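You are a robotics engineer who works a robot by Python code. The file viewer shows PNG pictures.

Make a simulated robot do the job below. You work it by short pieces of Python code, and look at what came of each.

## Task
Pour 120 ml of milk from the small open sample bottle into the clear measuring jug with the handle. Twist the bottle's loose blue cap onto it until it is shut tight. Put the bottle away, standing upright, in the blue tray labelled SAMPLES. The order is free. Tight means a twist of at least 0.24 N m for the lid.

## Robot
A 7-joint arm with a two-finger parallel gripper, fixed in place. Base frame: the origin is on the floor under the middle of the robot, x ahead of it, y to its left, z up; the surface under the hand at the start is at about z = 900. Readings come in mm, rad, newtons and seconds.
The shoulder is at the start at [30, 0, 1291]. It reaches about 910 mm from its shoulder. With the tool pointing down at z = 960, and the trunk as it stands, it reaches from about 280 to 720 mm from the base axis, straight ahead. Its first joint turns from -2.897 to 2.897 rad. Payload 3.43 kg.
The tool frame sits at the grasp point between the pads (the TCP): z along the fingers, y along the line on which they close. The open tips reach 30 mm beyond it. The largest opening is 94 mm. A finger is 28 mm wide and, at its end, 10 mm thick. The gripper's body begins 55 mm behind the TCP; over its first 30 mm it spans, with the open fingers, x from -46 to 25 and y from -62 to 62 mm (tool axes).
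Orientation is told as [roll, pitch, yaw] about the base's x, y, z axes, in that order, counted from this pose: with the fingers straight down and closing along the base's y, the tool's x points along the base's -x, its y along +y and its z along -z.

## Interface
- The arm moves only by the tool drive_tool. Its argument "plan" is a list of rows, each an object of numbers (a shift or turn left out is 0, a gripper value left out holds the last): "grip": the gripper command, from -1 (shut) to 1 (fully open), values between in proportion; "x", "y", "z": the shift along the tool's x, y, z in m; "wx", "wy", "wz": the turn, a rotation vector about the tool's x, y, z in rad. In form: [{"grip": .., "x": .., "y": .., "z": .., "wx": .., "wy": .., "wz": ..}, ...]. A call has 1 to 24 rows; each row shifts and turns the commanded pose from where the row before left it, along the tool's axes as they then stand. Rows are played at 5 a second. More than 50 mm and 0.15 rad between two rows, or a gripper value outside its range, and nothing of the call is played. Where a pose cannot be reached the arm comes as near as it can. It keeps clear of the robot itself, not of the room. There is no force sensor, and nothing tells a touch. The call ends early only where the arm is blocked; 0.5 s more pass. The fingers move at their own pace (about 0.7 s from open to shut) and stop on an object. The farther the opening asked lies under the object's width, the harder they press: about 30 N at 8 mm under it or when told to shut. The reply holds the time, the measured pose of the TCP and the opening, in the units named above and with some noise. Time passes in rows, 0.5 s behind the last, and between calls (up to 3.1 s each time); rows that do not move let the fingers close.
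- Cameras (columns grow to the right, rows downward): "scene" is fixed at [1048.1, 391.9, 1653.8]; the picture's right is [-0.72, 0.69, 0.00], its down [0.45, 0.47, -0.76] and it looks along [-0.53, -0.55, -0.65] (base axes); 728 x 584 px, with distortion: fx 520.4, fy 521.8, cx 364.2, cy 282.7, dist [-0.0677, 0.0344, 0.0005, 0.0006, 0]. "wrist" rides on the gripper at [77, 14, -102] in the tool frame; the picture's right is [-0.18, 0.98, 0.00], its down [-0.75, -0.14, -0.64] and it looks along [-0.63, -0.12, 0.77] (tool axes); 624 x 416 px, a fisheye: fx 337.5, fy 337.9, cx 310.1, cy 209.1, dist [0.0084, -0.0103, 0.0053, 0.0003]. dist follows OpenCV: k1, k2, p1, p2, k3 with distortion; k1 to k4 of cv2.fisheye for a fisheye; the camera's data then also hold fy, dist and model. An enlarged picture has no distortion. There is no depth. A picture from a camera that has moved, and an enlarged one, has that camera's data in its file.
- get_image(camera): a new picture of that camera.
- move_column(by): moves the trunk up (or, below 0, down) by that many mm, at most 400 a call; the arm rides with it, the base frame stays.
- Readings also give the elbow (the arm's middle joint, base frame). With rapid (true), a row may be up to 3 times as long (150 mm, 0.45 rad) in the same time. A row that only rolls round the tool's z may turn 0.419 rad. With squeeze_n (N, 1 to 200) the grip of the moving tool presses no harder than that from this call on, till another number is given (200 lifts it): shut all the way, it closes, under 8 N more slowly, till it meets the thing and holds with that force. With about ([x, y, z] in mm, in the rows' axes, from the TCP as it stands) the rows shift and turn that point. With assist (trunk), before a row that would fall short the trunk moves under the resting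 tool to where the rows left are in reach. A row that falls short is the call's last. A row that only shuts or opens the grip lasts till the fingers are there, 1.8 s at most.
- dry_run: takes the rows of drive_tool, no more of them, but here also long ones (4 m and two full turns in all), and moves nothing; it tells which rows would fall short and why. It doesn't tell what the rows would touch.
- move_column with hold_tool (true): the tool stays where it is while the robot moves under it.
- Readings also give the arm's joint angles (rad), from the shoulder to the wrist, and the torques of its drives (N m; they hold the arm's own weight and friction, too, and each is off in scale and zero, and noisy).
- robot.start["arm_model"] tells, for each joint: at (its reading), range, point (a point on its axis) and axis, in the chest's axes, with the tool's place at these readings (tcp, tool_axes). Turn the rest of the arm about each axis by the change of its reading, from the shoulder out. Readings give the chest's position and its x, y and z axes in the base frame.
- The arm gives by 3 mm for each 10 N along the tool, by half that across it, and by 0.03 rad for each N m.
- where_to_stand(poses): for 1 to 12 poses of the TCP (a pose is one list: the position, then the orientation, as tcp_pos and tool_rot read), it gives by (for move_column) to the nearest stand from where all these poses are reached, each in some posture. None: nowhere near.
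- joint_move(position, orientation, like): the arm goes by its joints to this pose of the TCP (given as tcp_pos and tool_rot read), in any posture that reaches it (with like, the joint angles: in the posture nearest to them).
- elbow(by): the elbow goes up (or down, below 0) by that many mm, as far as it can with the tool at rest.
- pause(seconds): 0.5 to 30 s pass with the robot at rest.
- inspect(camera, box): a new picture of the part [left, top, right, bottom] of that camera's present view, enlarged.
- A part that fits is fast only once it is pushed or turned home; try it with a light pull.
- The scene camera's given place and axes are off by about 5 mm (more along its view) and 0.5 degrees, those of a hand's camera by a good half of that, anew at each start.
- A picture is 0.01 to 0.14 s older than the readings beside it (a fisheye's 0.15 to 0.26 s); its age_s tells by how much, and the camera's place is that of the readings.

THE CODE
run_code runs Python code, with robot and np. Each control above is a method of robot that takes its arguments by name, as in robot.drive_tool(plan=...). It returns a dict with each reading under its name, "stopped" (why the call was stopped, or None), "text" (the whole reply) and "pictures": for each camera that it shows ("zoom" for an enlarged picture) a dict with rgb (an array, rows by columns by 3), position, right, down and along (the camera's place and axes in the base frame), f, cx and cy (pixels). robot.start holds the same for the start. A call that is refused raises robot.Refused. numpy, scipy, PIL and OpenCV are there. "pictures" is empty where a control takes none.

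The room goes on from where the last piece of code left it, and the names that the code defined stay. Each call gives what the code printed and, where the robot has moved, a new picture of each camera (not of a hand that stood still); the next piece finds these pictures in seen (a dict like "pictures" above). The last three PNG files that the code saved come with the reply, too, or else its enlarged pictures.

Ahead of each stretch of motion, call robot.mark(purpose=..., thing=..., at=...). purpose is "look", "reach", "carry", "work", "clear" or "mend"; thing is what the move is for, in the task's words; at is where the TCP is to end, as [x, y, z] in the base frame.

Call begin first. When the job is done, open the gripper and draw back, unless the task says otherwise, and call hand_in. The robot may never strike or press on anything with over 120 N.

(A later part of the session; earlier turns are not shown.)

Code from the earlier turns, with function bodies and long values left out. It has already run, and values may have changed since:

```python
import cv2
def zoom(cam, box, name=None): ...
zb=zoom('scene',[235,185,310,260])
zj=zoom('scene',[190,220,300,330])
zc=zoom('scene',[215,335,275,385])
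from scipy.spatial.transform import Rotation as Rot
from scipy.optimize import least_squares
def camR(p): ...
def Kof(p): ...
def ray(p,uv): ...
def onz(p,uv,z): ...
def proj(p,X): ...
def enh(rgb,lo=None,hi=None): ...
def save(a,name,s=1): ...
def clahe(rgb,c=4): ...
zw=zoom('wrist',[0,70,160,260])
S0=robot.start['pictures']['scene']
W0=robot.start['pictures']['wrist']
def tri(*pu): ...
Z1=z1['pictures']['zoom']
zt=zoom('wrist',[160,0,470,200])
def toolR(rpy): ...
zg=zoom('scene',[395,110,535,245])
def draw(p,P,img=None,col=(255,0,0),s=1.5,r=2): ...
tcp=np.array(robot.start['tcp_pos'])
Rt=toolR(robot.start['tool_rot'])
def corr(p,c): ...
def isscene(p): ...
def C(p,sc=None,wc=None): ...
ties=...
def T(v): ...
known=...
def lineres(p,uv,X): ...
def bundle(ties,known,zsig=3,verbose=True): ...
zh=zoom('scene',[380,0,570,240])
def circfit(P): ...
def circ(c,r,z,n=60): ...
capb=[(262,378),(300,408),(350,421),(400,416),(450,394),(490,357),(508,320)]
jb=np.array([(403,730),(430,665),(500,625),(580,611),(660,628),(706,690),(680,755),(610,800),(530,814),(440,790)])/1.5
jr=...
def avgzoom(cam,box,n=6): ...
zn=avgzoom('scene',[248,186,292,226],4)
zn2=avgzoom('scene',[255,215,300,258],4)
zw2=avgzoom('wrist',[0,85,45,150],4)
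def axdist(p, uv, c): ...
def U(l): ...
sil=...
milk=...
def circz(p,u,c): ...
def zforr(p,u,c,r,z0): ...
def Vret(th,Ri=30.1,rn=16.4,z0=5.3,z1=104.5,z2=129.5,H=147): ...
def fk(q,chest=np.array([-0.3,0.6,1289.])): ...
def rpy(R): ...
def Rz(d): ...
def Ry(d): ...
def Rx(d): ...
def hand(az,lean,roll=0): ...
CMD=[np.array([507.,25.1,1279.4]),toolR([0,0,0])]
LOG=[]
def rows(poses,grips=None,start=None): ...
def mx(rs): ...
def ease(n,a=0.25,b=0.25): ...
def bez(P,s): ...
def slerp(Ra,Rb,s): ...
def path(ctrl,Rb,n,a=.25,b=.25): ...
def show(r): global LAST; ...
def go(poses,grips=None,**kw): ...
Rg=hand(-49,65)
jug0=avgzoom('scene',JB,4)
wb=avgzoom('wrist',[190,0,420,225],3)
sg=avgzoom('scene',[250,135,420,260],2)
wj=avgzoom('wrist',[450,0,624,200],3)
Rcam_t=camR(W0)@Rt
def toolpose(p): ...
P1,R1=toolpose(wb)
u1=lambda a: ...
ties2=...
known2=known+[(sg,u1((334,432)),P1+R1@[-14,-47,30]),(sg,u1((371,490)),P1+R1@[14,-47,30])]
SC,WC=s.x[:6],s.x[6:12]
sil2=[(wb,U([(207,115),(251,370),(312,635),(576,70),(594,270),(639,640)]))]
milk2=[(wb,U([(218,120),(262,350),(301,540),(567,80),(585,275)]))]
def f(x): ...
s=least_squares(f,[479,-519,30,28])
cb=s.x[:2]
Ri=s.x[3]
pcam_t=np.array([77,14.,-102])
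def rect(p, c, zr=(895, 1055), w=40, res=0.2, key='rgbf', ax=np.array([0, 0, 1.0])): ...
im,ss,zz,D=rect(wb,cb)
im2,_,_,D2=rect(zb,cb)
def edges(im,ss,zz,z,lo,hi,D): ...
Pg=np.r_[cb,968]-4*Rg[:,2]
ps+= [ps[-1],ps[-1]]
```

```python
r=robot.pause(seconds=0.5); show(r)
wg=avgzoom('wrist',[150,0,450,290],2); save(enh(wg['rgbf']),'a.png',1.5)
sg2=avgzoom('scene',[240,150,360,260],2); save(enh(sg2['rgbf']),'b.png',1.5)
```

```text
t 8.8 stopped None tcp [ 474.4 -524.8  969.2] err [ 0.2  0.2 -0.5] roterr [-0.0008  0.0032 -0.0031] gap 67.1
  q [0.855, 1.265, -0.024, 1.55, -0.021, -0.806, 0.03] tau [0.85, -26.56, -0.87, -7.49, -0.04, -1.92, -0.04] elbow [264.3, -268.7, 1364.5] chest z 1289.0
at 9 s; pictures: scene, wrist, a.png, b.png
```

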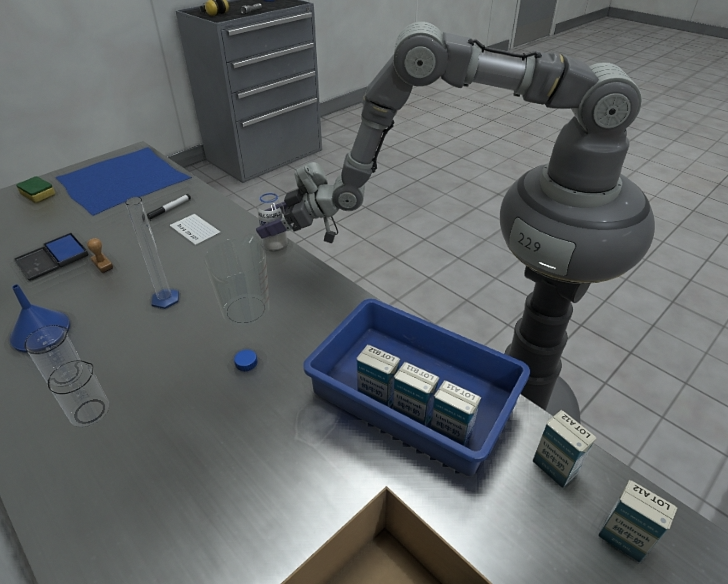

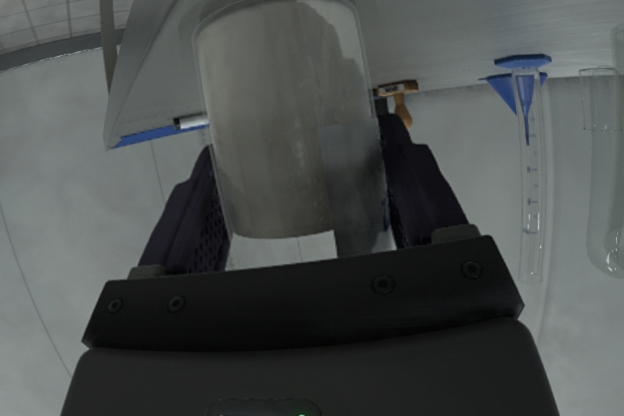

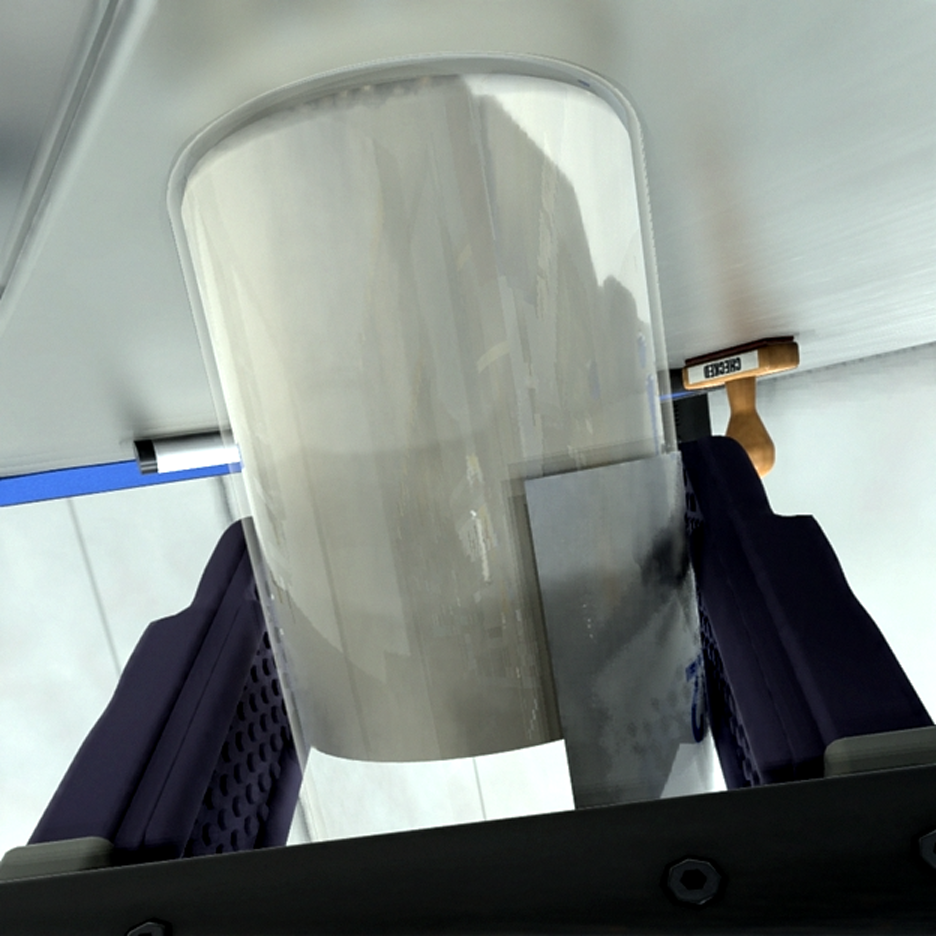

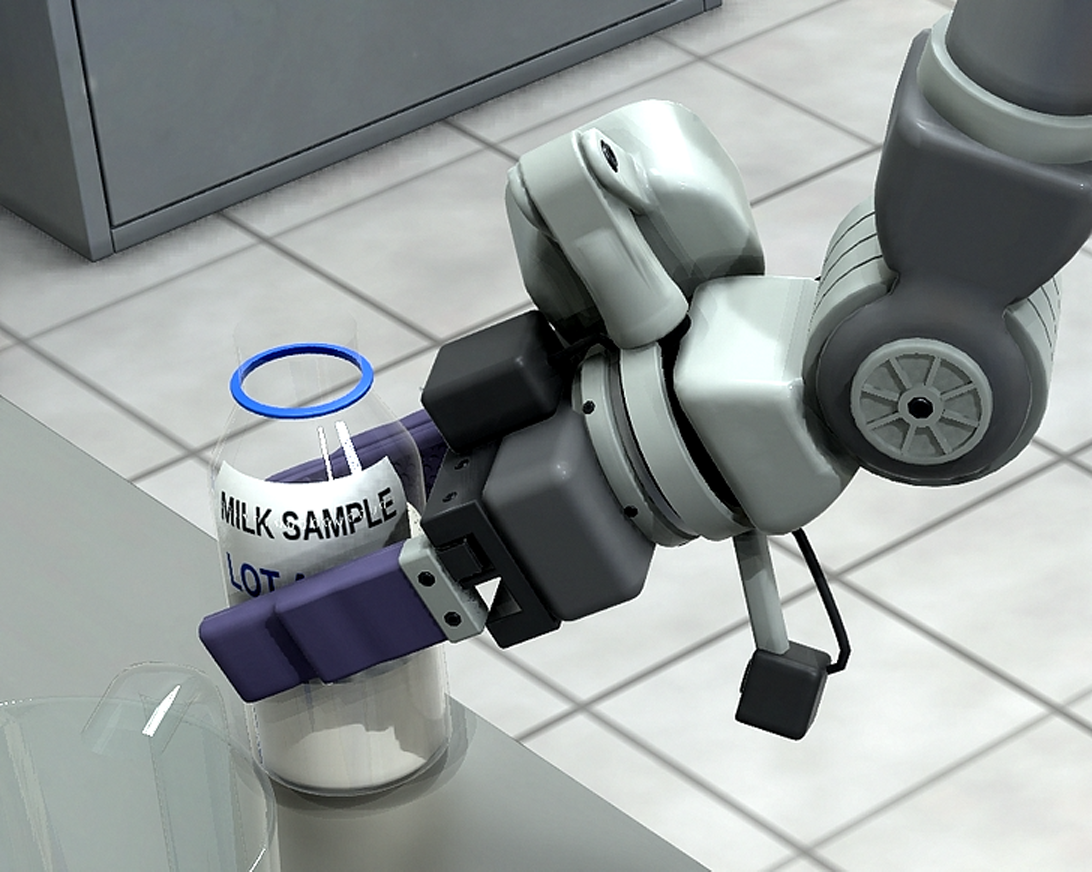

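```python
a=enh(zg['rgb'][190:430,160:300],10,90); b=enh(zt['rgb'][410:624,0:170],10,80); c=enh(zt['rgb'][340:600,440:624],10,80)
def pad(a,h): return np.pad(a,((0,h-a.shape[0]),(0,0),(0,0)))
save(np.hstack([pad(x,260) for x in (a,b,c)]),'a.png',3)
wl=avgzoom('wrist',[170,130,260,285],3); wr=avgzoom('wrist',[345,95,445,260],3)
save(np.hstack([enh(wl['rgbf'],10,100),enh(wr['rgbf'],10,100)]),'b.png',1.2)
```

```text
at 9 s; pictures: a.png, b.png
```

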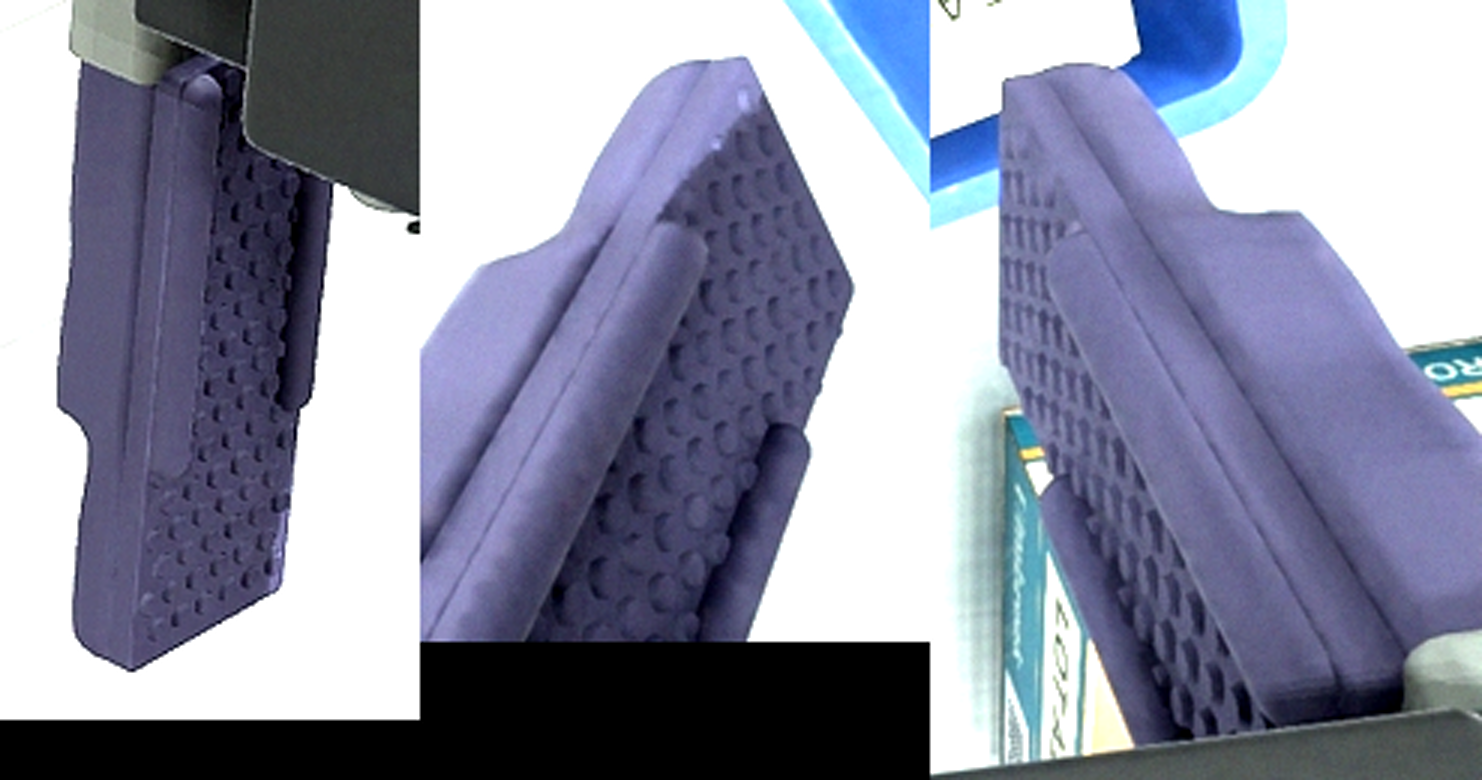

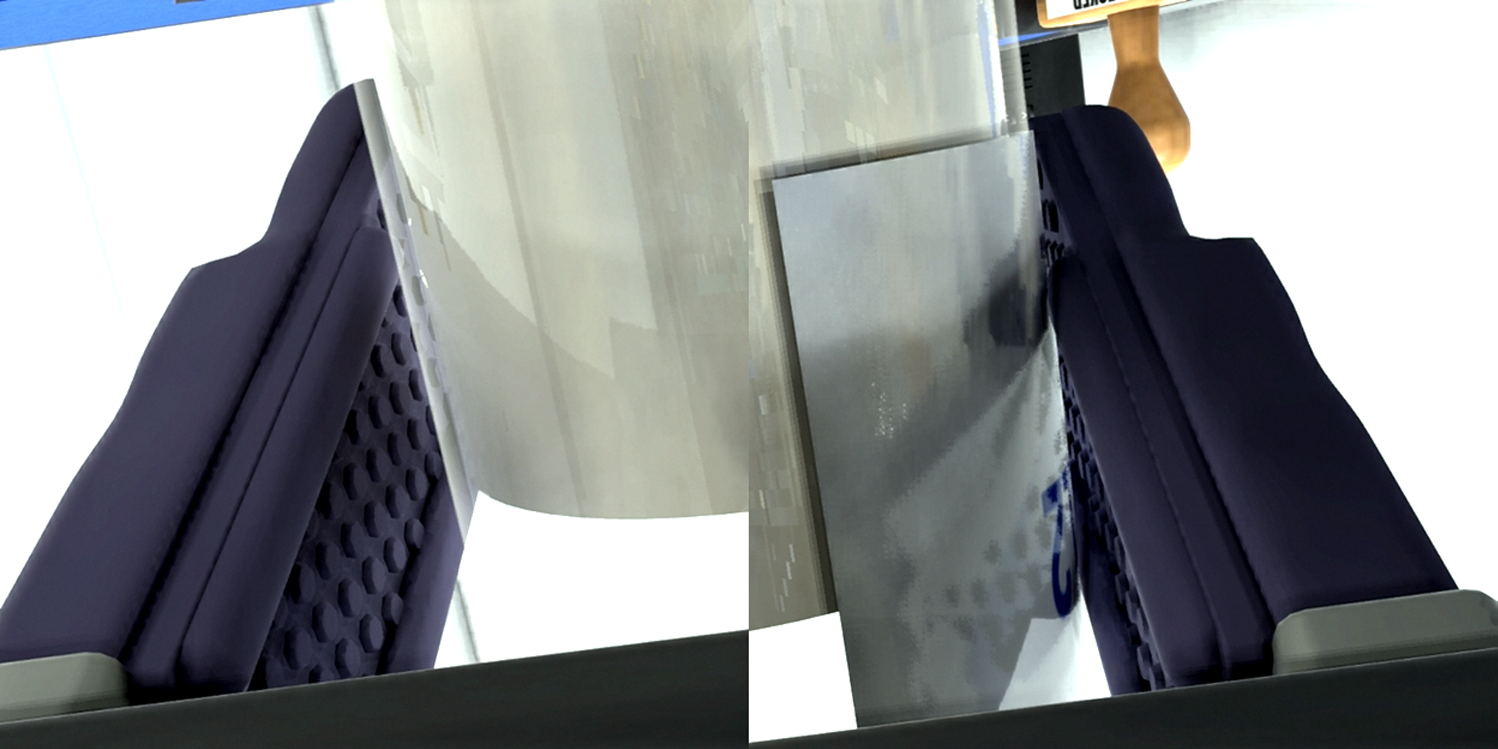

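```python
def intool(p,P,R):
    q=C(p); q=dict(q); Rc=camR(q)@R
    q['right'],q['down'],q['along']=Rc; q['position']=R.T@(q['position']-P); return q
P0,R0_=tcp,Rt
a=intool(zg,P0,R0_); w=intool(zt,*toolpose(zt))
print('rail end x-',tri((a,(175/3+160,478/3+190)),(w,((792-420)/3,425/3+410))))
print('rail end x+',tri((a,(298/3+160,405/3+190)),(w,((685-420)/3,225/3+410))))
print('tip corner',tri((a,(132/3+160,670/3+190)),(w,((853-420)/3,288/3+410))))
P2,R2=CMD[0]+[0,0,-.6],CMD[1]
h0=intool(zh,P0,R0_); h1=intool(sg,P1,R1); h2=intool(sg2,P2,R2)
print('bracket screw',tri((h0,u1((376,420))),(h1,u1((646,157))),(h2,u1((609,155)))))
print('wrist hub',tri((h1,u1((908,367))),(h2,u1((919,407)))))
# visual hull of the bracket box
def poly(l): return U(l).astype(np.float32)
m0=poly([(283,365),(295,335),(325,312),(420,312),(432,325),(432,375),(500,400),(500,450),(415,500),(385,520),(305,520),(290,495)])
m2=poly([(506,185),(520,155),(585,128),(645,100),(685,103),(735,165),(765,240),(762,275),(690,290),(680,330),(630,347),(570,345),(530,305),(510,230)])
g=np.stack(np.meshgrid(np.arange(-140,-20,3.),np.arange(-130,60,3.),np.arange(-220,-40,3.)),-1).reshape(-1,3)
ok=np.ones(len(g),bool)
from matplotlib.path import Path as MP
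for h,m in ((h0,m0),(h2,m2)): ok&=MP(m).contains_points(proj(h,g))
HB=g[ok]; print(len(HB),HB.min(0),HB.max(0))
for z in range(-190,-60,15): 
    k=HB[abs(HB[:,2]-z)<2]
    if len(k): print(z,k.min(0)[:2],k.max(0)[:2])
```

```text
rail end x- (array([ -9.6, -47.4,   5.4]), [0.6, 0.6])
rail end x+ (array([ 12.5, -47.6,   5.1]), [0.3, 0.3])
tip corner (array([-12.8, -48.6,  29.9]), [0.5, 0.5])
bracket screw (array([ -86. ,   -0.8, -143.9]), [0.4, 1.3, 0.8])
wrist hub (array([   7.7,   25. , -199.1]), [0.4, 0.4])
Traceback (most recent call last):
  File "code21", line 20, in <module>
    from matplotlib.path import Path as MP
ModuleNotFoundError: No module named 'matplotlib'
at 9 s; pictures: none, as the robot has not moved
```

```python
def inpoly(m,uv):
    im=np.zeros((700,800),np.uint8); cv2.fillPoly(im,[np.round(m).astype(np.int32)],1)
    u=np.clip(np.round(uv).astype(int),0,[799,699]); return im[u[:,1],u[:,0]]>0
ok=np.ones(len(g),bool)
for h,m in ((h0,m0),(h2,m2)): ok&=inpoly(m,proj(h,g))
HB=g[ok]; print(len(HB),HB.min(0),HB.max(0))
for z in range(-190,-60,15): 
    k=HB[abs(HB[:,2]-z)<2]
    if len(k): print(z,k.min(0)[:2],k.max(0)[:2])
# jug, refit with present calibration
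print('jug ring',circfit(onz(C(zj),jb,900.5)))
for z in (1040,1042,1044,1046): print('rim',z,circfit(onz(C(zj),jr,z)),circfit(onz(C(wj),[(165,530),(230,538),(330,541),(450,538),(540,528),(590,512),(560,495),(500,488),(400,489),(300,494)],z)))
print('handle',tri((C(zj),U([(595,112)])),(C(zw),(266,388)),(C(wj),(115,522))), tri((C(zj),U([(650,412)])),(C(zw),(370,316)),(C(wj),(125,252))))
print('handle root',tri((C(zj),U([(545,175)])),(C(wj),(215,515))))
print('cap',circfit(onz(C(zc),capb,900)))
```

```text
14135 [-119.  -97. -184.] [-23.  59. -64.]
-175 [-119.   -1.] [-71.  59.]
-160 [-116.  -40.] [-38.  59.]
-145 [-110.  -76.] [-23.  44.]
-130 [-101.  -94.] [-23.  26.]
-115 [-89. -97.] [-23.   8.]
-100 [-77. -94.] [-23. -13.]
-85 [-59. -91.] [-23. -34.]
-70 [-32. -91.] [-23. -67.]
jug ring (array([ 665.1, -376.1]), np.float64(40.41), np.float64(0.45))
rim 1040 (array([ 661.6, -382.2]), np.float64(60.0), np.float64(0.49)) (array([ 644.2, -376.4]), np.float64(56.1), np.float64(1.38))
rim 1042 (array([ 662.9, -379.7]), np.float64(59.8), np.float64(0.48)) (array([ 655.3, -377.7]), np.float64(58.17), np.float64(1.43))
rim 1044 (array([ 664.1, -377.2]), np.float64(59.61), np.float64(0.48)) (array([ 666.5, -379. ]), np.float64(60.25), np.float64(1.49))
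rim 1046 (array([ 665.3, -374.7]), np.float64(59.41), np.float64(0.48)) (array([ 677.6, -380.3]), np.float64(62.32), np.float64(1.54))
handle (array([ 588.2, -433.7, 1029.5]), [1.5, 3.4, 2.5]) (array([ 589.7, -431.8,  928.2]), [1.0, 1.2, 0.3])
handle root (array([ 620.5, -409.6, 1036.6]), [1.0, 1.0])
cap (array([ 749.3, -250.2]), np.float64(20.99), np.float64(0.13))
at 9 s; pictures: none, as the robot has not moved
```

```python
cj=np.array([665,-376.5]); ZR=1044.5
ut=Rg.T@np.array([0,0,1.]); base_t=np.array([0,0,4.])-67.5*ut; HBOT=145.6
e1=np.array([0,1.,0]); e2=np.cross(ut,e1)
def bottle_pts():
    P=[]
    for h in np.linspace(0,HBOT,30):
        r=np.interp(h,[0,99,127,128,131,132,HBOT],[31.7,31.7,18,21.3,21.3,17.6,17.6])
        for a in np.linspace(0,2*np.pi,24,endpoint=False): P.append(base_t+h*ut+r*(np.cos(a)*e1+np.sin(a)*e2))
    return np.array(P)
def box(x,y,z,s=5):
    G=np.stack(np.meshgrid(*[np.linspace(a,b,max(2,int((b-a)/s)+1)) for a,b in (x,y,z)]),-1).reshape(-1,3)
    on=np.zeros(len(G),bool)
    for i,(a,b) in enumerate((x,y,z)): on|=np.isclose(G[:,i],a)|np.isclose(G[:,i],b)
    return G[on]
def hand_pts(gap):
    h=gap/2; L=[]
    for sg in (1,-1):
        for b in (box((-14,14),(h,h+10),(5,30)),box((-14,14),(h-3,h+15),(-58,5))): L.append(b*[1,sg,1])
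    L+=[box((-25,25),(-45,45),(-105,-55)),box((-46,-20),(-20,20),(-100,-55)),box((-35,35),(-35,35),(-240,-100),8),box((65,106),(-3,32),(-130,-90)),box((-102,-30),(-80,15),(-165,-95),7)]
    return np.vstack(L)
from scipy.spatial import cKDTree
hd=np.array([588.2,-433.7])-cj; hd/=np.linalg.norm(hd); hn=np.array([-hd[1],hd[0]])
J=[circ(cj,np.interp(z,[900,ZR],[50,60.5]),z,90) for z in np.linspace(900,ZR,30)]
J+=[np.array([np.r_[cj+hd*a+hn*b,z] for a in np.linspace(58,102,12) for b in (-9,0,9) for z in (1025,1039)]),np.array([np.r_[cj+hd*a+hn*b,z] for a in (88,102) for b in (-9,9) for z in np.linspace(920,1035,25)])]
J+=[np.array([np.r_[cj-hd*a+hn*b,ZR+1] for a,b in ((74,0),(68,8),(68,-8),(62,14),(62,-14))])]
J+=[circ((775,-528),17,z,16) for z in np.linspace(900,1160,30)]
JT=cKDTree(np.vstack(J))
BP=bottle_pts(); HP=hand_pts(67)
def clear(p,R,pts): 
    W=p+pts@R.T; d=JT.query(W)[0]; return round(d.min(),1)
from scipy.optimize import brentq
def Rpour(az,tilt,lean=65):
    f=lambda ps:np.degrees(np.arccos(np.clip((hand(az,lean,ps)@ut)[2],-1,1)))-tilt
    return hand(az,lean,brentq(f,-150,-1) )
def lip_of(R):
    u=R@ut; dn=np.array([0,0,-1.])+u[2]*u; dn/=np.linalg.norm(dn); return R@(base_t+HBOT*ut)+17*dn
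def pourpose(az,tilt,lip):
    R=Rpour(az,tilt); return np.array(lip)-lip_of(R),R
for az in (-50,-43,-36,-30,-22):
    R=Rpour(az,80); u=R@ut; d=u[:2]/np.linalg.norm(u[:2])
    for dz in (32,40):
        lip=np.r_[cj-22*d,ZR+dz]
        print(az,round(np.degrees(np.arctan2(d[1],d[0]))),dz,[(t,clear(*pourpose(az,t,lip),BP),clear(*pourpose(az,t,lip),HP)) for t in (68,75,87)],pourpose(az,80,lip)[0].round())
```

```text
-50 63 32 [(68, np.float64(3.1), np.float64(1.1)), (75, np.float64(7.2), np.float64(1.0)), (87, np.float64(16.8), np.float64(12.4))] [ 616. -465. 1081.]
-50 63 40 [(68, np.float64(8.2), np.float64(1.1)), (75, np.float64(14.5), np.float64(3.4)), (87, np.float64(24.5), np.float64(19.6))] [ 616. -465. 1089.]
-43 70 32 [(68, np.float64(2.9), np.float64(0.5)), (75, np.float64(7.4), np.float64(1.5)), (87, np.float64(16.9), np.float64(16.7))] [ 628. -470. 1081.]
-43 70 40 [(68, np.float64(8.1), np.float64(1.1)), (75, np.float64(14.5), np.float64(8.1)), (87, np.float64(24.5), np.float64(23.8))] [ 628. -470. 1089.]
-36 77 32 [(68, np.float64(2.5), np.float64(1.0)), (75, np.float64(7.2), np.float64(5.9)), (87, np.float64(16.8), np.float64(21.1))] [ 639. -474. 1081.]
-36 77 40 [(68, np.float64(8.0), np.float64(1.6)), (75, np.float64(14.4), np.float64(12.8)), (87, np.float64(24.4), np.float64(27.7))] [ 639. -474. 1089.]
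-30 83 32 [(68, np.float64(3.1), np.float64(0.5)), (75, np.float64(7.2), np.float64(9.0)), (87, np.float64(16.8), np.float64(24.9))] [ 650. -476. 1081.]
-30 83 40 [(68, np.float64(8.2), np.float64(6.3)), (75, np.float64(14.5), np.float64(15.8)), (87, np.float64(24.5), np.float64(27.7))] [ 650. -476. 1089.]
-22 91 32 [(68, np.float64(3.1), np.float64(5.6)), (75, np.float64(7.2), np.float64(14.2)), (87, np.float64(16.8), np.float64(25.4))] [ 663. -477. 1081.]
-22 91 40 [(68, np.float64(8.2), np.float64(9.9)), (75, np.float64(14.5), np.float64(15.8)), (87, np.float64(24.5), np.float64(27.7))] [ 663. -477. 1089.]
at 9 s; pictures: none, as the robot has not moved
```

```python
AZ=-32
u=Rpour(AZ,81)@ut; dpour=u[:2]/np.linalg.norm(u[:2])
def ppose(t): return pourpose(AZ,t,np.r_[cj-22*dpour,ZR+np.interp(t,[60,68,75,87],[62,52,42,34])])
Pa,Ra=ppose(68)
psi68=Rot.from_matrix(hand(AZ,65).T@Ra).as_rotvec(degrees=True)[2]; print(Pa,psi68)
n=22; S=ease(n,.3,.35)
def sm(x): x=np.clip(x,0,1); return x*x*(3-2*x)
psA=[]
for i,s_ in enumerate(S):
    t=(i+1)/n
    p=bez([Pg,Pg+[0,0,110],Pa+[-60,-60,25],Pa],s_)
    psA.append((p,hand(-49+(AZ+49)*sm((t-.1)/.8),65,psi68*sm((t-.25)/.75))))
print(mx(rows(psA)))
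for p,R in psA: print(p.round(),round(np.degrees(np.arccos(min(1,(R@ut)[2])))),clear(p,R,BP),clear(p,R,HP),round((p+BP@R.T)[:,2].min()),round((p+HP@R.T)[:,2].min()))
print([(t,clear(*ppose(t),BP),clear(*ppose(t),HP)) for t in (68,72,75,80,87,89)])
print(robot.dry_run(plan=rows(psA+[ppose(80),ppose(89)]))['text'])
```

```text
[ 640.04711057 -472.88604245 1084.69582363] -76.19493652670273
(np.float64(16.9), np.float64(0.132))
[ 474. -525.  971.] 0 107.9 90.7 902 913
[ 474. -525.  976.] 0 107.8 90.6 907 918
[ 475. -525.  984.] 0 107.4 90.2 915 926
[ 476. -525.  995.] 0 106.3 89.1 926 937
[ 479. -525. 1008.] 0 104.1 86.9 939 950
[ 484. -525. 1022.] 0 100.2 83.1 953 964
[ 492. -525. 1037.] 2 94.2 77.2 967 979
[ 501. -525. 1051.] 4 87.4 70.6 980 991
[ 512. -524. 1062.] 8 80.5 63.8 989 1001
[ 525. -523. 1072.] 13 73.8 57.2 998 1010
[ 538. -521. 1080.] 18 67.6 50.8 1004 1018
[ 553. -518. 1086.] 24 61.9 45.0 1010 1025
[ 567. -514. 1090.] 30 57.0 39.5 1014 1031
[ 582. -509. 1092.] 36 52.4 34.1 1017 1038
[ 597. -503. 1093.] 42 48.7 29.0 1020 1043
[ 609. -496. 1092.] 48 46.6 24.8 1022 1040
[ 619. -490. 1091.] 53 41.8 21.5 1024 1038
[ 627. -485. 1089.] 58 33.7 19.0 1025 1035
[ 633. -480. 1087.] 62 27.5 16.0 1026 1033
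[ 637. -476. 1086.] 65 22.8 12.6 1027 1032
[ 639. -474. 1085.] 67 20.0 10.7 1028 1031
[ 640. -473. 1085.] 68 19.1 10.0 1028 1031
[(68, np.float64(19.1), np.float64(10.0)), (72, np.float64(17.6), np.float64(13.4)), (75, np.float64(16.3), np.float64(15.9)), (80, np.float64(17.7), np.float64(20.1)), (87, np.float64(18.7), np.float64(25.4)), (89, np.float64(20.3), np.float64(27.6))]
every row is in reach
at 9 s; pictures: scene, wrist
```

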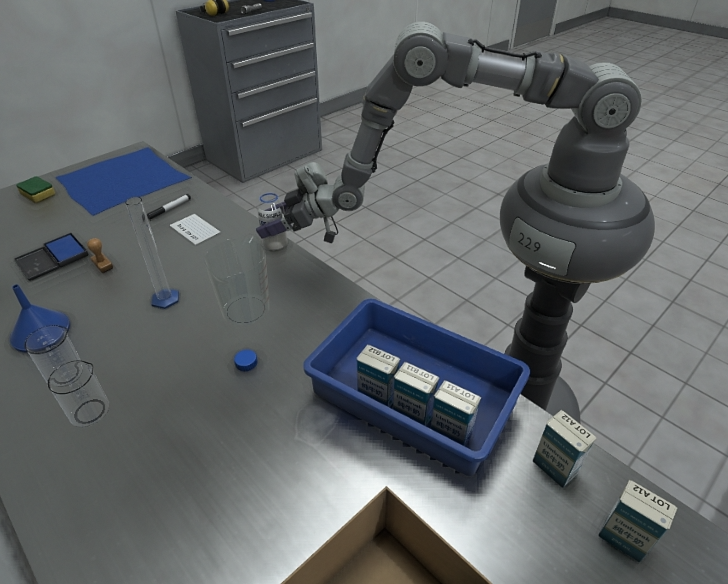

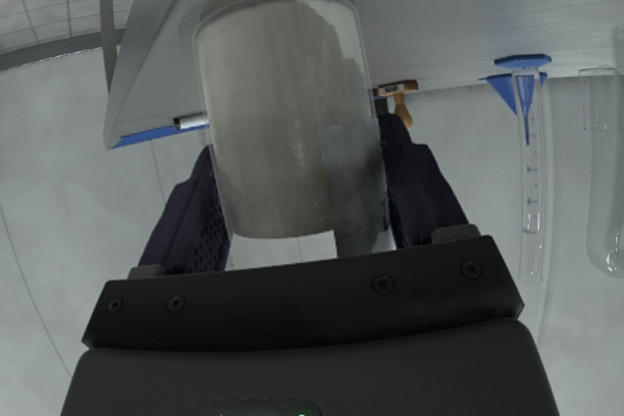

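```python
def ppose(t): return pourpose(AZ,t,np.r_[cj-22*dpour,ZR+np.interp(t,[60,68,75,87],[66,56,43,34])])
Pa,Ra=ppose(68)
psA=[]
for i,s_ in enumerate(S):
    t=(i+1)/n
    psA.append((bez([Pg,Pg+[0,0,110],Pa+[-60,-60,25],Pa],s_),hand(-49+(AZ+49)*sm((t-.1)/.8),65,psi68*sm((t-.25)/.75))))
robot.mark(purpose='carry',thing='sample bottle to the measuring jug',at=Pa.round(0).tolist())
r=go(psA)
sp=avgzoom('scene',[170,160,370,335],2); wg2=avgzoom('wrist',[150,0,450,290],2)
def ringpts(P,R,h,r,n=40):
    a=np.linspace(0,2*np.pi,n,endpoint=False); return P+(base_t+h*ut+r*(np.cos(a)[:,None]*e1+np.sin(a)[:,None]*e2))@R.T
img=cv2.resize(enh(sp['rgbf']),None,fx=1.5,fy=1.5,interpolation=cv2.INTER_CUBIC)
draw(C(sp),np.vstack([ringpts(*CMD,129.3,21.3),ringpts(*CMD,HBOT,17.6),ringpts(*CMD,0,30),circ(cj,59.6,ZR)]),img,r=1); save(img,'a.png')
save(np.hstack([enh(wg['rgbf']),enh(wg2['rgbf'])]),'b.png')
```

```text
t 13.6 stopped None tcp [ 641.4 -472.7 1089.2] err [1.4 0.2 0.5] roterr [-0.0005 -0.0007  0.003 ] gap 0.0
  q [0.44, 1.18, -0.428, 1.325, -0.41, -0.548, -0.635] tau [0.43, -25.68, -4.32, -8.63, 0.32, -1.31, 0.05] elbow [340.9, -164.3, 1396.5] chest z 1289.0
at 14 s; pictures: scene, wrist, a.png, b.png
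```

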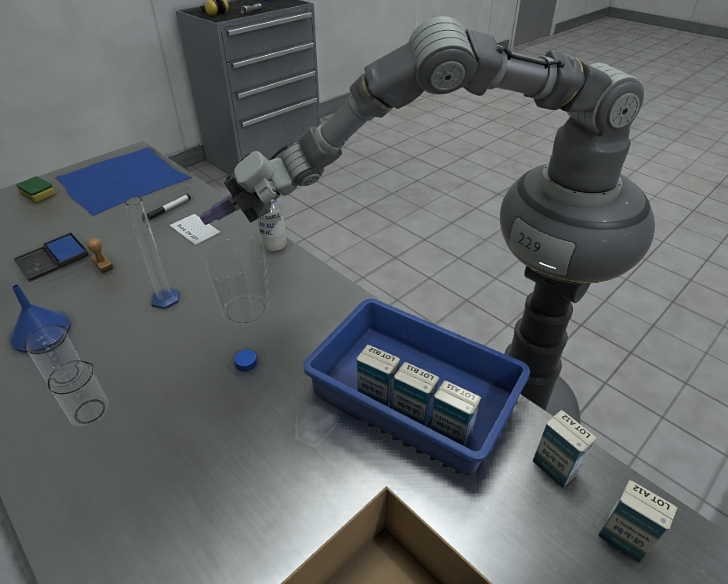

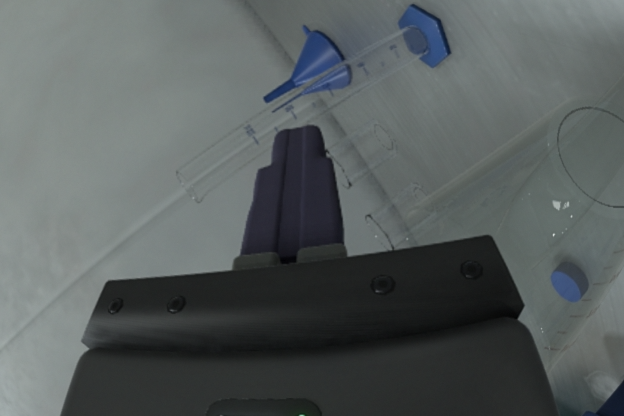

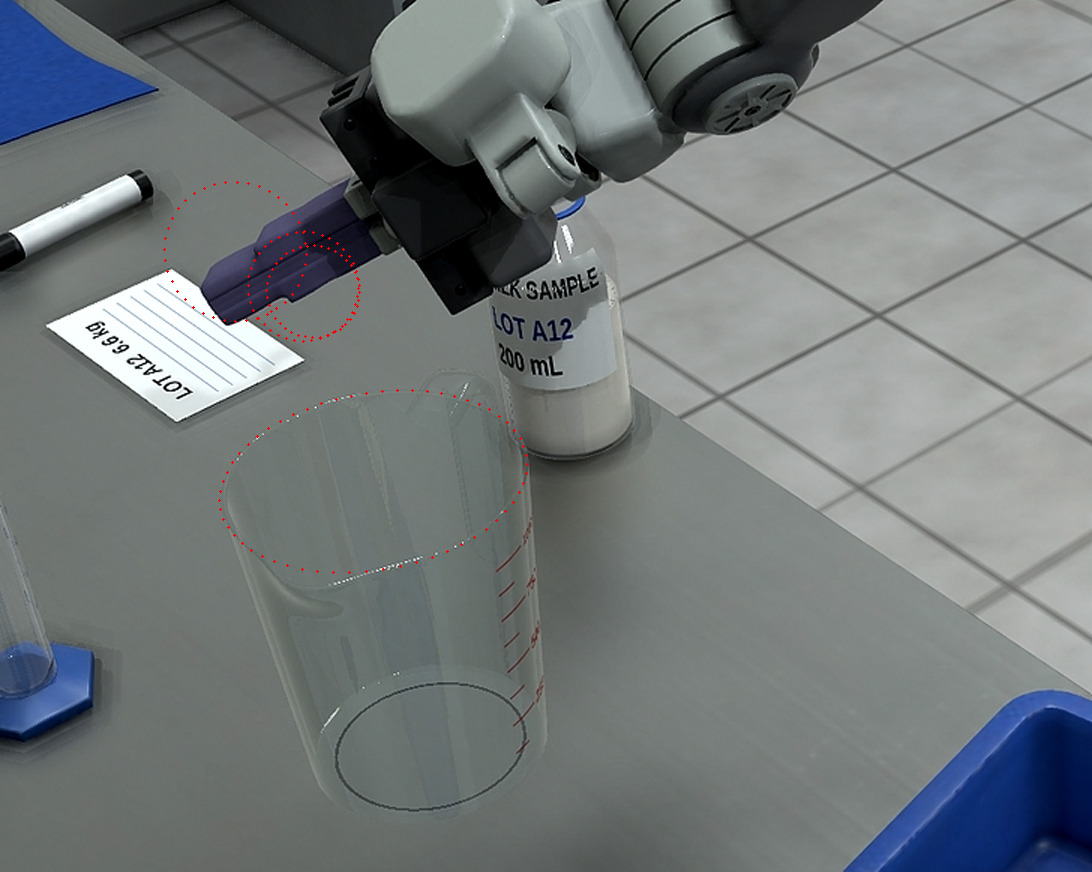

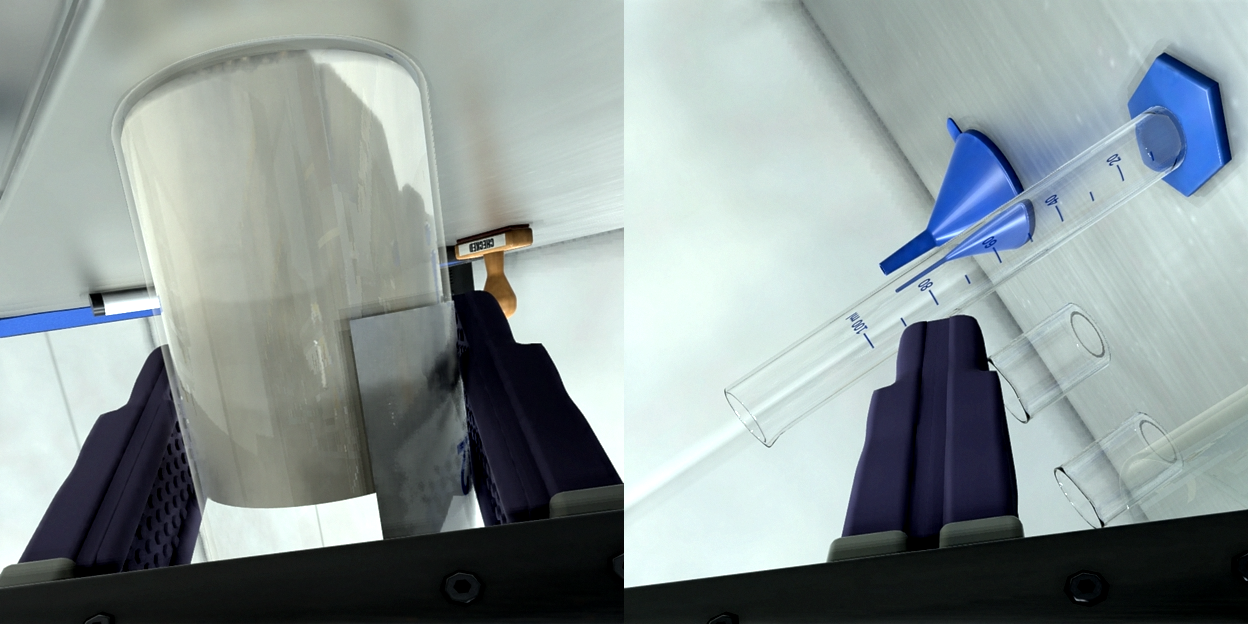

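```python
zb2=avgzoom('scene',[235,185,310,260],3)
save(np.hstack([enh(zb['rgb'],40,190),enh(zb2['rgbf'],40,190)]),'a.png')
d=np.abs(seen['scene']['rgb'].astype(float)-S0['rgb'].astype(float)).sum(2); save(np.clip(d*3,0,255).astype(np.uint8),'d.png',1.5)
wf=avgzoom('wrist',[230,110,360,280],3); save(enh(wf['rgbf'],10,100),'b.png',1.3)
for r in LOG: print(r['text'],'\n')
```

```text
t: 4.4
tcp_pos: [415.5, -448.1, 1013.5]
tool_rot: [-0.002, -1.133, -0.853]
finger_gap: 93.9
joint angles: [0.848, 1.07, -0.017, 1.984, -0.007, -1.045, 0.016]
joint torques: [0.71, -21.39, -0.56, -5.08, 0.03, -1.54, 0.0]
elbow: [254.4, -252.8, 1435.5]
joints allow a turn about the tool's z of: [4.887, -4.887]
trunk travel left (down, up): [-300.0, 290.0]
chest position: [-0.3, 0.3, 1289.0]
chest axes: [[1.0, 0.0, -0.0003], [0.0, 1.0, 0.0002], [0.0003, -0.0002, 1.0]] 

t: 8.3
tcp_pos: [474.3, -524.8, 969.0]
tool_rot: [-0.005, -1.131, -0.851]
finger_gap: 67.1
joint angles: [0.855, 1.267, -0.024, 1.55, -0.021, -0.806, 0.03]
joint torques: [0.89, -26.8, -0.79, -7.07, -0.06, -1.97, -0.02]
elbow: [264.3, -268.7, 1364.5]
joints allow a turn about the tool's z of: [4.712, -4.712]
trunk travel left (down, up): [-300.0, 290.0]
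chest position: [-0.2, 0.2, 1289.0]
chest axes: [[1.0, 0.0, -0.0003], [0.0, 1.0, 0.0003], [0.0003, -0.0003, 1.0]] 

t: 8.8
tcp_pos: [474.4, -524.8, 969.2]
tool_rot: [-0.007, -1.133, -0.852]
finger_gap: 67.1
joint angles: [0.855, 1.265, -0.024, 1.55, -0.021, -0.806, 0.03]
joint torques: [0.85, -26.56, -0.87, -7.49, -0.04, -1.92, -0.04]
elbow: [264.3, -268.7, 1364.5]
trunk travel left (down, up): [-300.0, 290.0]
chest position: [-0.2, 0.1, 1289.0]
chest axes: [[1.0, 0.0, -0.0004], [0.0, 1.0, 0.0004], [0.0004, -0.0004, 1.0]] 

t: 13.6
tcp_pos: [641.4, -472.7, 1089.2]
tool_rot: [-1.124, -0.218, 0.912]
finger_gap: 0.0
joint angles: [0.44, 1.18, -0.428, 1.325, -0.41, -0.548, -0.635]
joint torques: [0.43, -25.68, -4.32, -8.63, 0.32, -1.31, 0.05]
elbow: [340.9, -164.3, 1396.5]
joints allow a turn about the tool's z of: [6.283, -3.84]
trunk travel left (down, up): [-300.0, 290.0]
chest position: [-0.3, 0.4, 1289.0]
chest axes: [[1.0, 0.0, -0.0003], [0.0, 1.0, 0.0002], [0.0003, -0.0002, 1.0]]
at 14 s; pictures: a.png, d.png, b.png
```

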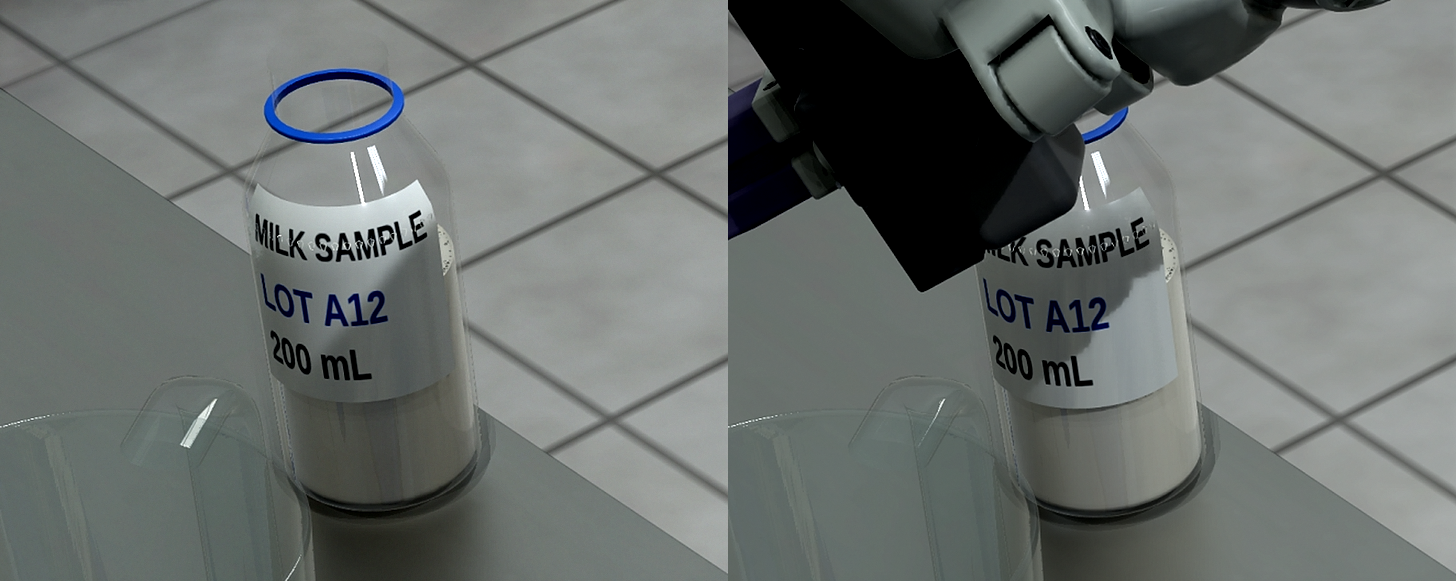

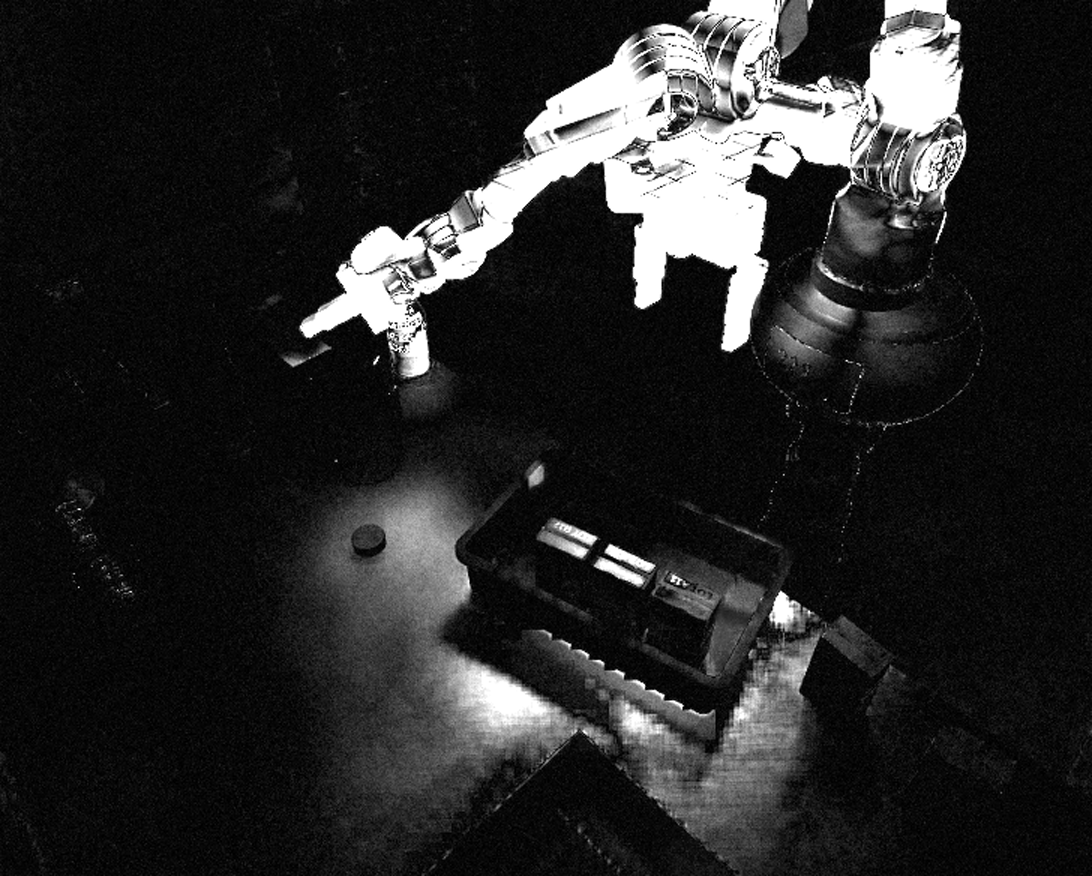

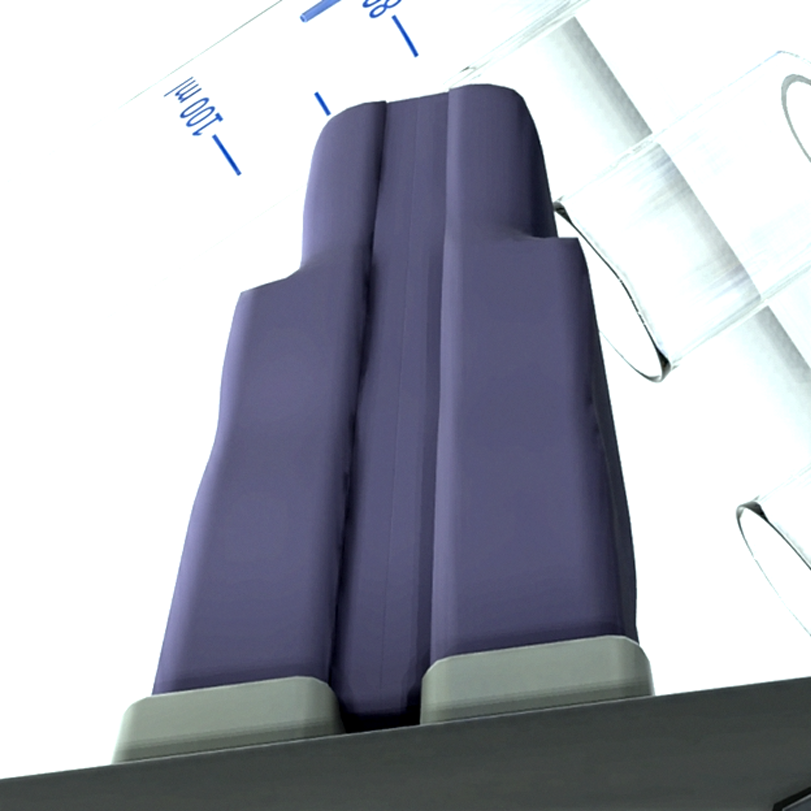

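```python
Pw,Rw=toolpose(wg); print(Pw,Pg)
im,ss,zz,D=rect(wg,cb,zr=(895,1000))
for z in (915,925,935,945,960,970): print(z,edges(im,ss,zz,z,-35,-28,D),edges(im,ss,zz,z,28,35,D))
w2=intool(wl,*toolpose(wl)); w3=intool(wr,*toolpose(wr)); w4=intool(wf,*toolpose(wf))
def onplane(p,uv,ax,val):
    d=ray(p,uv); o=p['position']; t=(val-o[ax])/d[:,ax]; return (o+d*t[:,None]).round(1)
print('closed seam',onplane(w4,np.array([(420,97),(405,300),(380,690)])/1.3,0,14))
print('closed step corners',onplane(w4,np.array([(242,292),(578,238)])/1.3,0,14))
print('grasp step corners',onplane(w2,np.array([(191,268)])/1.2,0,14),onplane(w3,np.array([(1253-749,238)])/1.2,0,14))
print('open step corners',onplane(w,[((480-420)/3,265/3+410),((1300-930)/3+440,212/3+340)],0,14))
print('grasp tip inner',onplane(w2,np.array([(373,78)])/1.2,0,14),onplane(w3,np.array([(1032-749,118)])/1.2,0,14))
print('rail inner edge L',onplane(w2,np.array([(393,265),(320,470),(248,688)])/1.2,0,11.5),'base',onplane(w2,np.array([(358,230),(260,460),(182,650)])/1.2,0,14))
print('rail inner edge R',onplane(w3,np.array([(1053-749,290),(1110-749,520),(1163-749,680)])/1.2,0,11.5))
# where would the path have met the standing bottle?
SB=cKDTree(Pg+BP@Rg.T)
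for p,R in psA[:18]: 
    W=p+HP@R.T; d=SB.query(W)[0]; print(p.round(),d.min().round(1),HP[d.argmin()].round())
```

```text
[ 473.80877852 -522.89087021  969.63327374] [ 474.18570942 -525.0465004   969.69047305]
915 [(-32.4, 5.7), (-31.6, -2.8), (-30.7, 9.9)] [(28.9, 2.7), (30.2, -1.3), (31.1, -9.0), (32.0, 2.3), (32.6, -4.8), (33.1, 0.7)]
925 [(-32.4, 6.2), (-31.6, -3.0), (-30.7, 8.9), (-28.9, -5.0)] [(27.8, -0.7), (28.9, 2.9), (30.4, 1.7), (31.1, -9.3), (32.2, 1.9), (32.6, -2.5), (33.1, 0.6)]
935 [(-32.4, 19.3), (-31.6, -5.0), (-30.5, 12.8), (-30.0, -4.6), (-29.3, 1.2), (-28.5, -1.8)] [(27.8, -1.1), (29.1, 3.4), (30.2, 2.0), (31.1, 3.0), (32.2, 1.4), (33.1, 1.2)]
945 [(-32.6, 13.8), (-31.6, -2.7), (-30.5, 2.1), (-29.6, -2.5), (-28.5, -1.1)] [(27.4, -0.9), (28.3, -1.6), (28.9, 3.6), (30.5, 5.1), (31.1, -18.7), (32.2, 5.1), (32.9, -14.6), (33.5, 1.0)]
960 [(-32.6, 2.6), (-31.5, 2.8), (-29.8, -2.2)] [(27.4, -1.1), (28.7, -0.7), (29.1, 0.9), (30.7, 1.0), (31.3, -4.7), (32.2, 4.9), (32.9, -17.8), (33.6, -1.2)]
970 [(-33.8, -0.9), (-33.3, -1.7), (-32.7, 19.4), (-32.0, -3.7), (-31.5, -5.1), (-30.5, 3.3), (-29.6, -2.4)] [(31.5, -2.6), (32.4, 6.2), (32.9, -15.6)]
closed seam [[ 14.   -1.2  30.6]
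 [ 14.   -1.4  -3.5]
 [ 14.   -1.4 -43.2]]
closed step corners [[ 14.  -14.8   1.4]
 [ 14.   12.2   1.4]]
grasp step corners [[ 14.  -50.    1.5]] [[14.  47.3  1.5]]
open step corners [[ 14.  -63.3   1.3]
 [ 14.   60.8   1.3]]
grasp tip inner [[ 14.  -41.1  31.3]] [[14.  33.8 30.6]]
rail inner edge L [[ 11.5 -32.9   0.9]
 [ 11.5 -32.6 -24.2]
 [ 11.5 -32.  -43.6]] base [[ 14.  -35.6   3.2]
 [ 14.  -35.7 -25.1]
 [ 14.  -35.6 -42.2]]
rail inner edge R [[ 11.5  31.    2.4]
 [ 11.5  29.7 -28. ]
 [ 11.5  29.8 -43.1]]
[ 474. -525.  971.] 0.9 [-3. 30. -6.]
[ 474. -525.  976.] 0.9 [-3. 30. -6.]
[ 475. -525.  984.] 1.3 [-14. -30. -11.]
[ 476. -525.  995.] 1.0 [ 3. 30.  5.]
[ 479. -525. 1008.] 0.5 [  3. -34.  10.]
[ 484. -525. 1023.] 0.8 [  8. -30.  -0.]
[ 492. -525. 1038.] 1.0 [ 14. -30.  -0.]
[ 501. -525. 1052.] 1.5 [ 14. -30.  -0.]
[ 512. -524. 1064.] 10.0 [ 14. -30.  -0.]
[ 525. -523. 1074.] 25.3 [ 14. -30.  -0.]
[ 538. -521. 1082.] 41.0 [ 14. -30. -11.]
[ 553. -518. 1088.] 46.4 [ 86.  -3. -90.]
[ 567. -514. 1093.] 37.5 [101.  -3. -90.]
[ 582. -509. 1095.] 28.7 [106.  -3. -90.]
[ 597. -503. 1096.] 25.0 [106.   7. -90.]
[ 609. -496. 1096.] 24.2 [106.  17. -90.]
[ 619. -490. 1095.] 24.5 [106.  27. -90.]
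[ 627. -485. 1093.] 25.8 [106.  32. -90.]
at 14 s; pictures: none, as the robot has not moved
```

```python
def ptool(p,wc):   # wrist picture in the tool frame, with nominal mount
    q=dict(p); q['right'],q['down'],q['along']=Rcam_t; q['position']=pcam_t.copy(); return corr(q,wc)
steps=[(wf,(242/1.3,292/1.3),-1,0.),(wf,(578/1.3,238/1.3),1,0.),(wl,(191/1.2,268/1.2),-1,67.1),(wr,((1253-749)/1.2,238/1.2),1,67.1),
       (zt,((480-420)/3,265/3+410),-1,93.9),(zt,((1300-930)/3+440,212/3+340),1,93.9)]
tips=[(wf,(420/1.3,97/1.3),0,1),(zt,((745-420)/3,57/3+410),-46.95,1),(zt,((853-420)/3,288/3+410),-46.95,-1),(zt,((1003-930)/3+440,80/3+340),46.95,1),(zt,((1001-930)/3+440,362/3+340),46.95,-1)]
def bundle2(ties,known,verbose=True):
    X0=np.array([tri(*[(C(p),u) for p,u in o])[0] for o,z in ties])
    pics={}
    for o,z in ties:
        for p,u in o:
            if not isscene(p): pics.setdefault(tuple(np.round(p['position'],2)),len(pics))
    NP=len(pics)
    def f(x):
        sc,wc,dz=x[:6],x[6:12],x[12]; xs,ys,zs,xt=x[13:17]; PN=x[17:17+6*NP].reshape(-1,6); X=x[17+6*NP:].reshape(-1,3); r=[]
        r+=list(sc[:3]/np.radians(.5))+list(sc[3:]/[5,5,8])+list(wc[:3]/np.radians(.3))+list(wc[3:]/3)+[dz/2,(xs-13.5)/.7,(xt-13.5)/.7]
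        r+=list((PN/[.0015,.0015,.0015,.8,.8,.8]).ravel())
        for (o,z),Xi in zip(ties,X):
            for p,u in o:
                q=C(p,sc,wc)
                if not isscene(p): q=corr(q,PN[pics[tuple(np.round(p['position'],2))]])
                e,D=lineres(q,u,Xi); r+=list(e/(0.2+D*1.0/p['f']))
            if z is not None: r.append((Xi[2]-z-dz)/0.5)
        for p,u,Xk in known:
            if isscene(p): e,D=lineres(C(p,sc,wc),u,Xk); r+=list(e/0.9)
        for p,u,sg_,gap in steps: e,D=lineres(ptool(p,wc),u,np.array([xs,sg_*(ys+gap/2),zs])); r+=list(e/.25)
        for p,u,y,sx in tips: e,D=lineres(ptool(p,wc),u,np.array([sx*xt,y,30])); r+=list(e/.35)
        return np.array(r)
    s=least_squares(f,np.r_[SC,WC,0,14,13,1.4,13.5,np.zeros(6*NP),X0.ravel()],x_scale='jac')
    if verbose:
        print('cost',s.cost,'sc',np.degrees(s.x[:3]).round(2),s.x[3:6].round(1),'wc',np.degrees(s.x[6:9]).round(2),s.x[9:12].round(1),'dz',s.x[12].round(1),s.x[13:17].round(1))
        print(s.x[17:17+6*NP].reshape(-1,6).round(4)); print(s.x[17+6*NP:].reshape(-1,3).round(1))
    return s
ties3=[t for t in ties2]
ties3[-7]=([(zn2,u1((680,360))),(wb,u1((475,290))),(zw2,u1((378,402))),(wg,u1((525,479)))],None)
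s=bundle2(ties3,known2); SC,WC=s.x[:6],s.x[6:12]
```

```text
cost 27.990815692186807 sc [-0.12  0.26 -0.5 ] [ 3.7 -6.5 10. ] wc [-0.12 -0.05 -0.01] [ 3.1 -0.5  2.3] dz 0.8 [14.4 13.2  0.5 13.7]
[[ 8.0000e-04  1.8000e-03 -7.0000e-04 -6.4050e-01  3.5530e-01 -3.0290e-01]
 [-7.0000e-04 -1.2000e-03  5.0000e-04  6.5400e-02  6.0940e-01 -1.6984e+00]
 [-4.0000e-04 -1.0000e-04 -0.0000e+00  1.8210e-01 -1.1574e+00 -2.9060e-01]]
[[ 633.8    9.4 1009.3]
 [ 618.    78.8 1009.6]
 [ 602.7  147.9 1009.6]
 [ 537.2  297.2 1004.9]
 [ 561.7  428.7 1005.2]
 [ 546.7 -666.5  901.1]
 [ 621.9 -663.8  901.3]
 [ 626.6 -792.   901.1]
 [ 664.9 -374.8  901.5]
 [ 467.5 -501.3 1010.6]
 [ 466.4 -496.5  943.7]
 [ 476.8 -526.9 1029.4]
 [ 551.  -796.3  901.4]
 [ 635.8 -333.4  935.4]
 [ 631.6 -329.2 1019.4]
 [ 648.6 -322.  1019.7]
 [ 634.3 -331.8  965.6]]
at 14 s; pictures: none, as the robot has not moved
```

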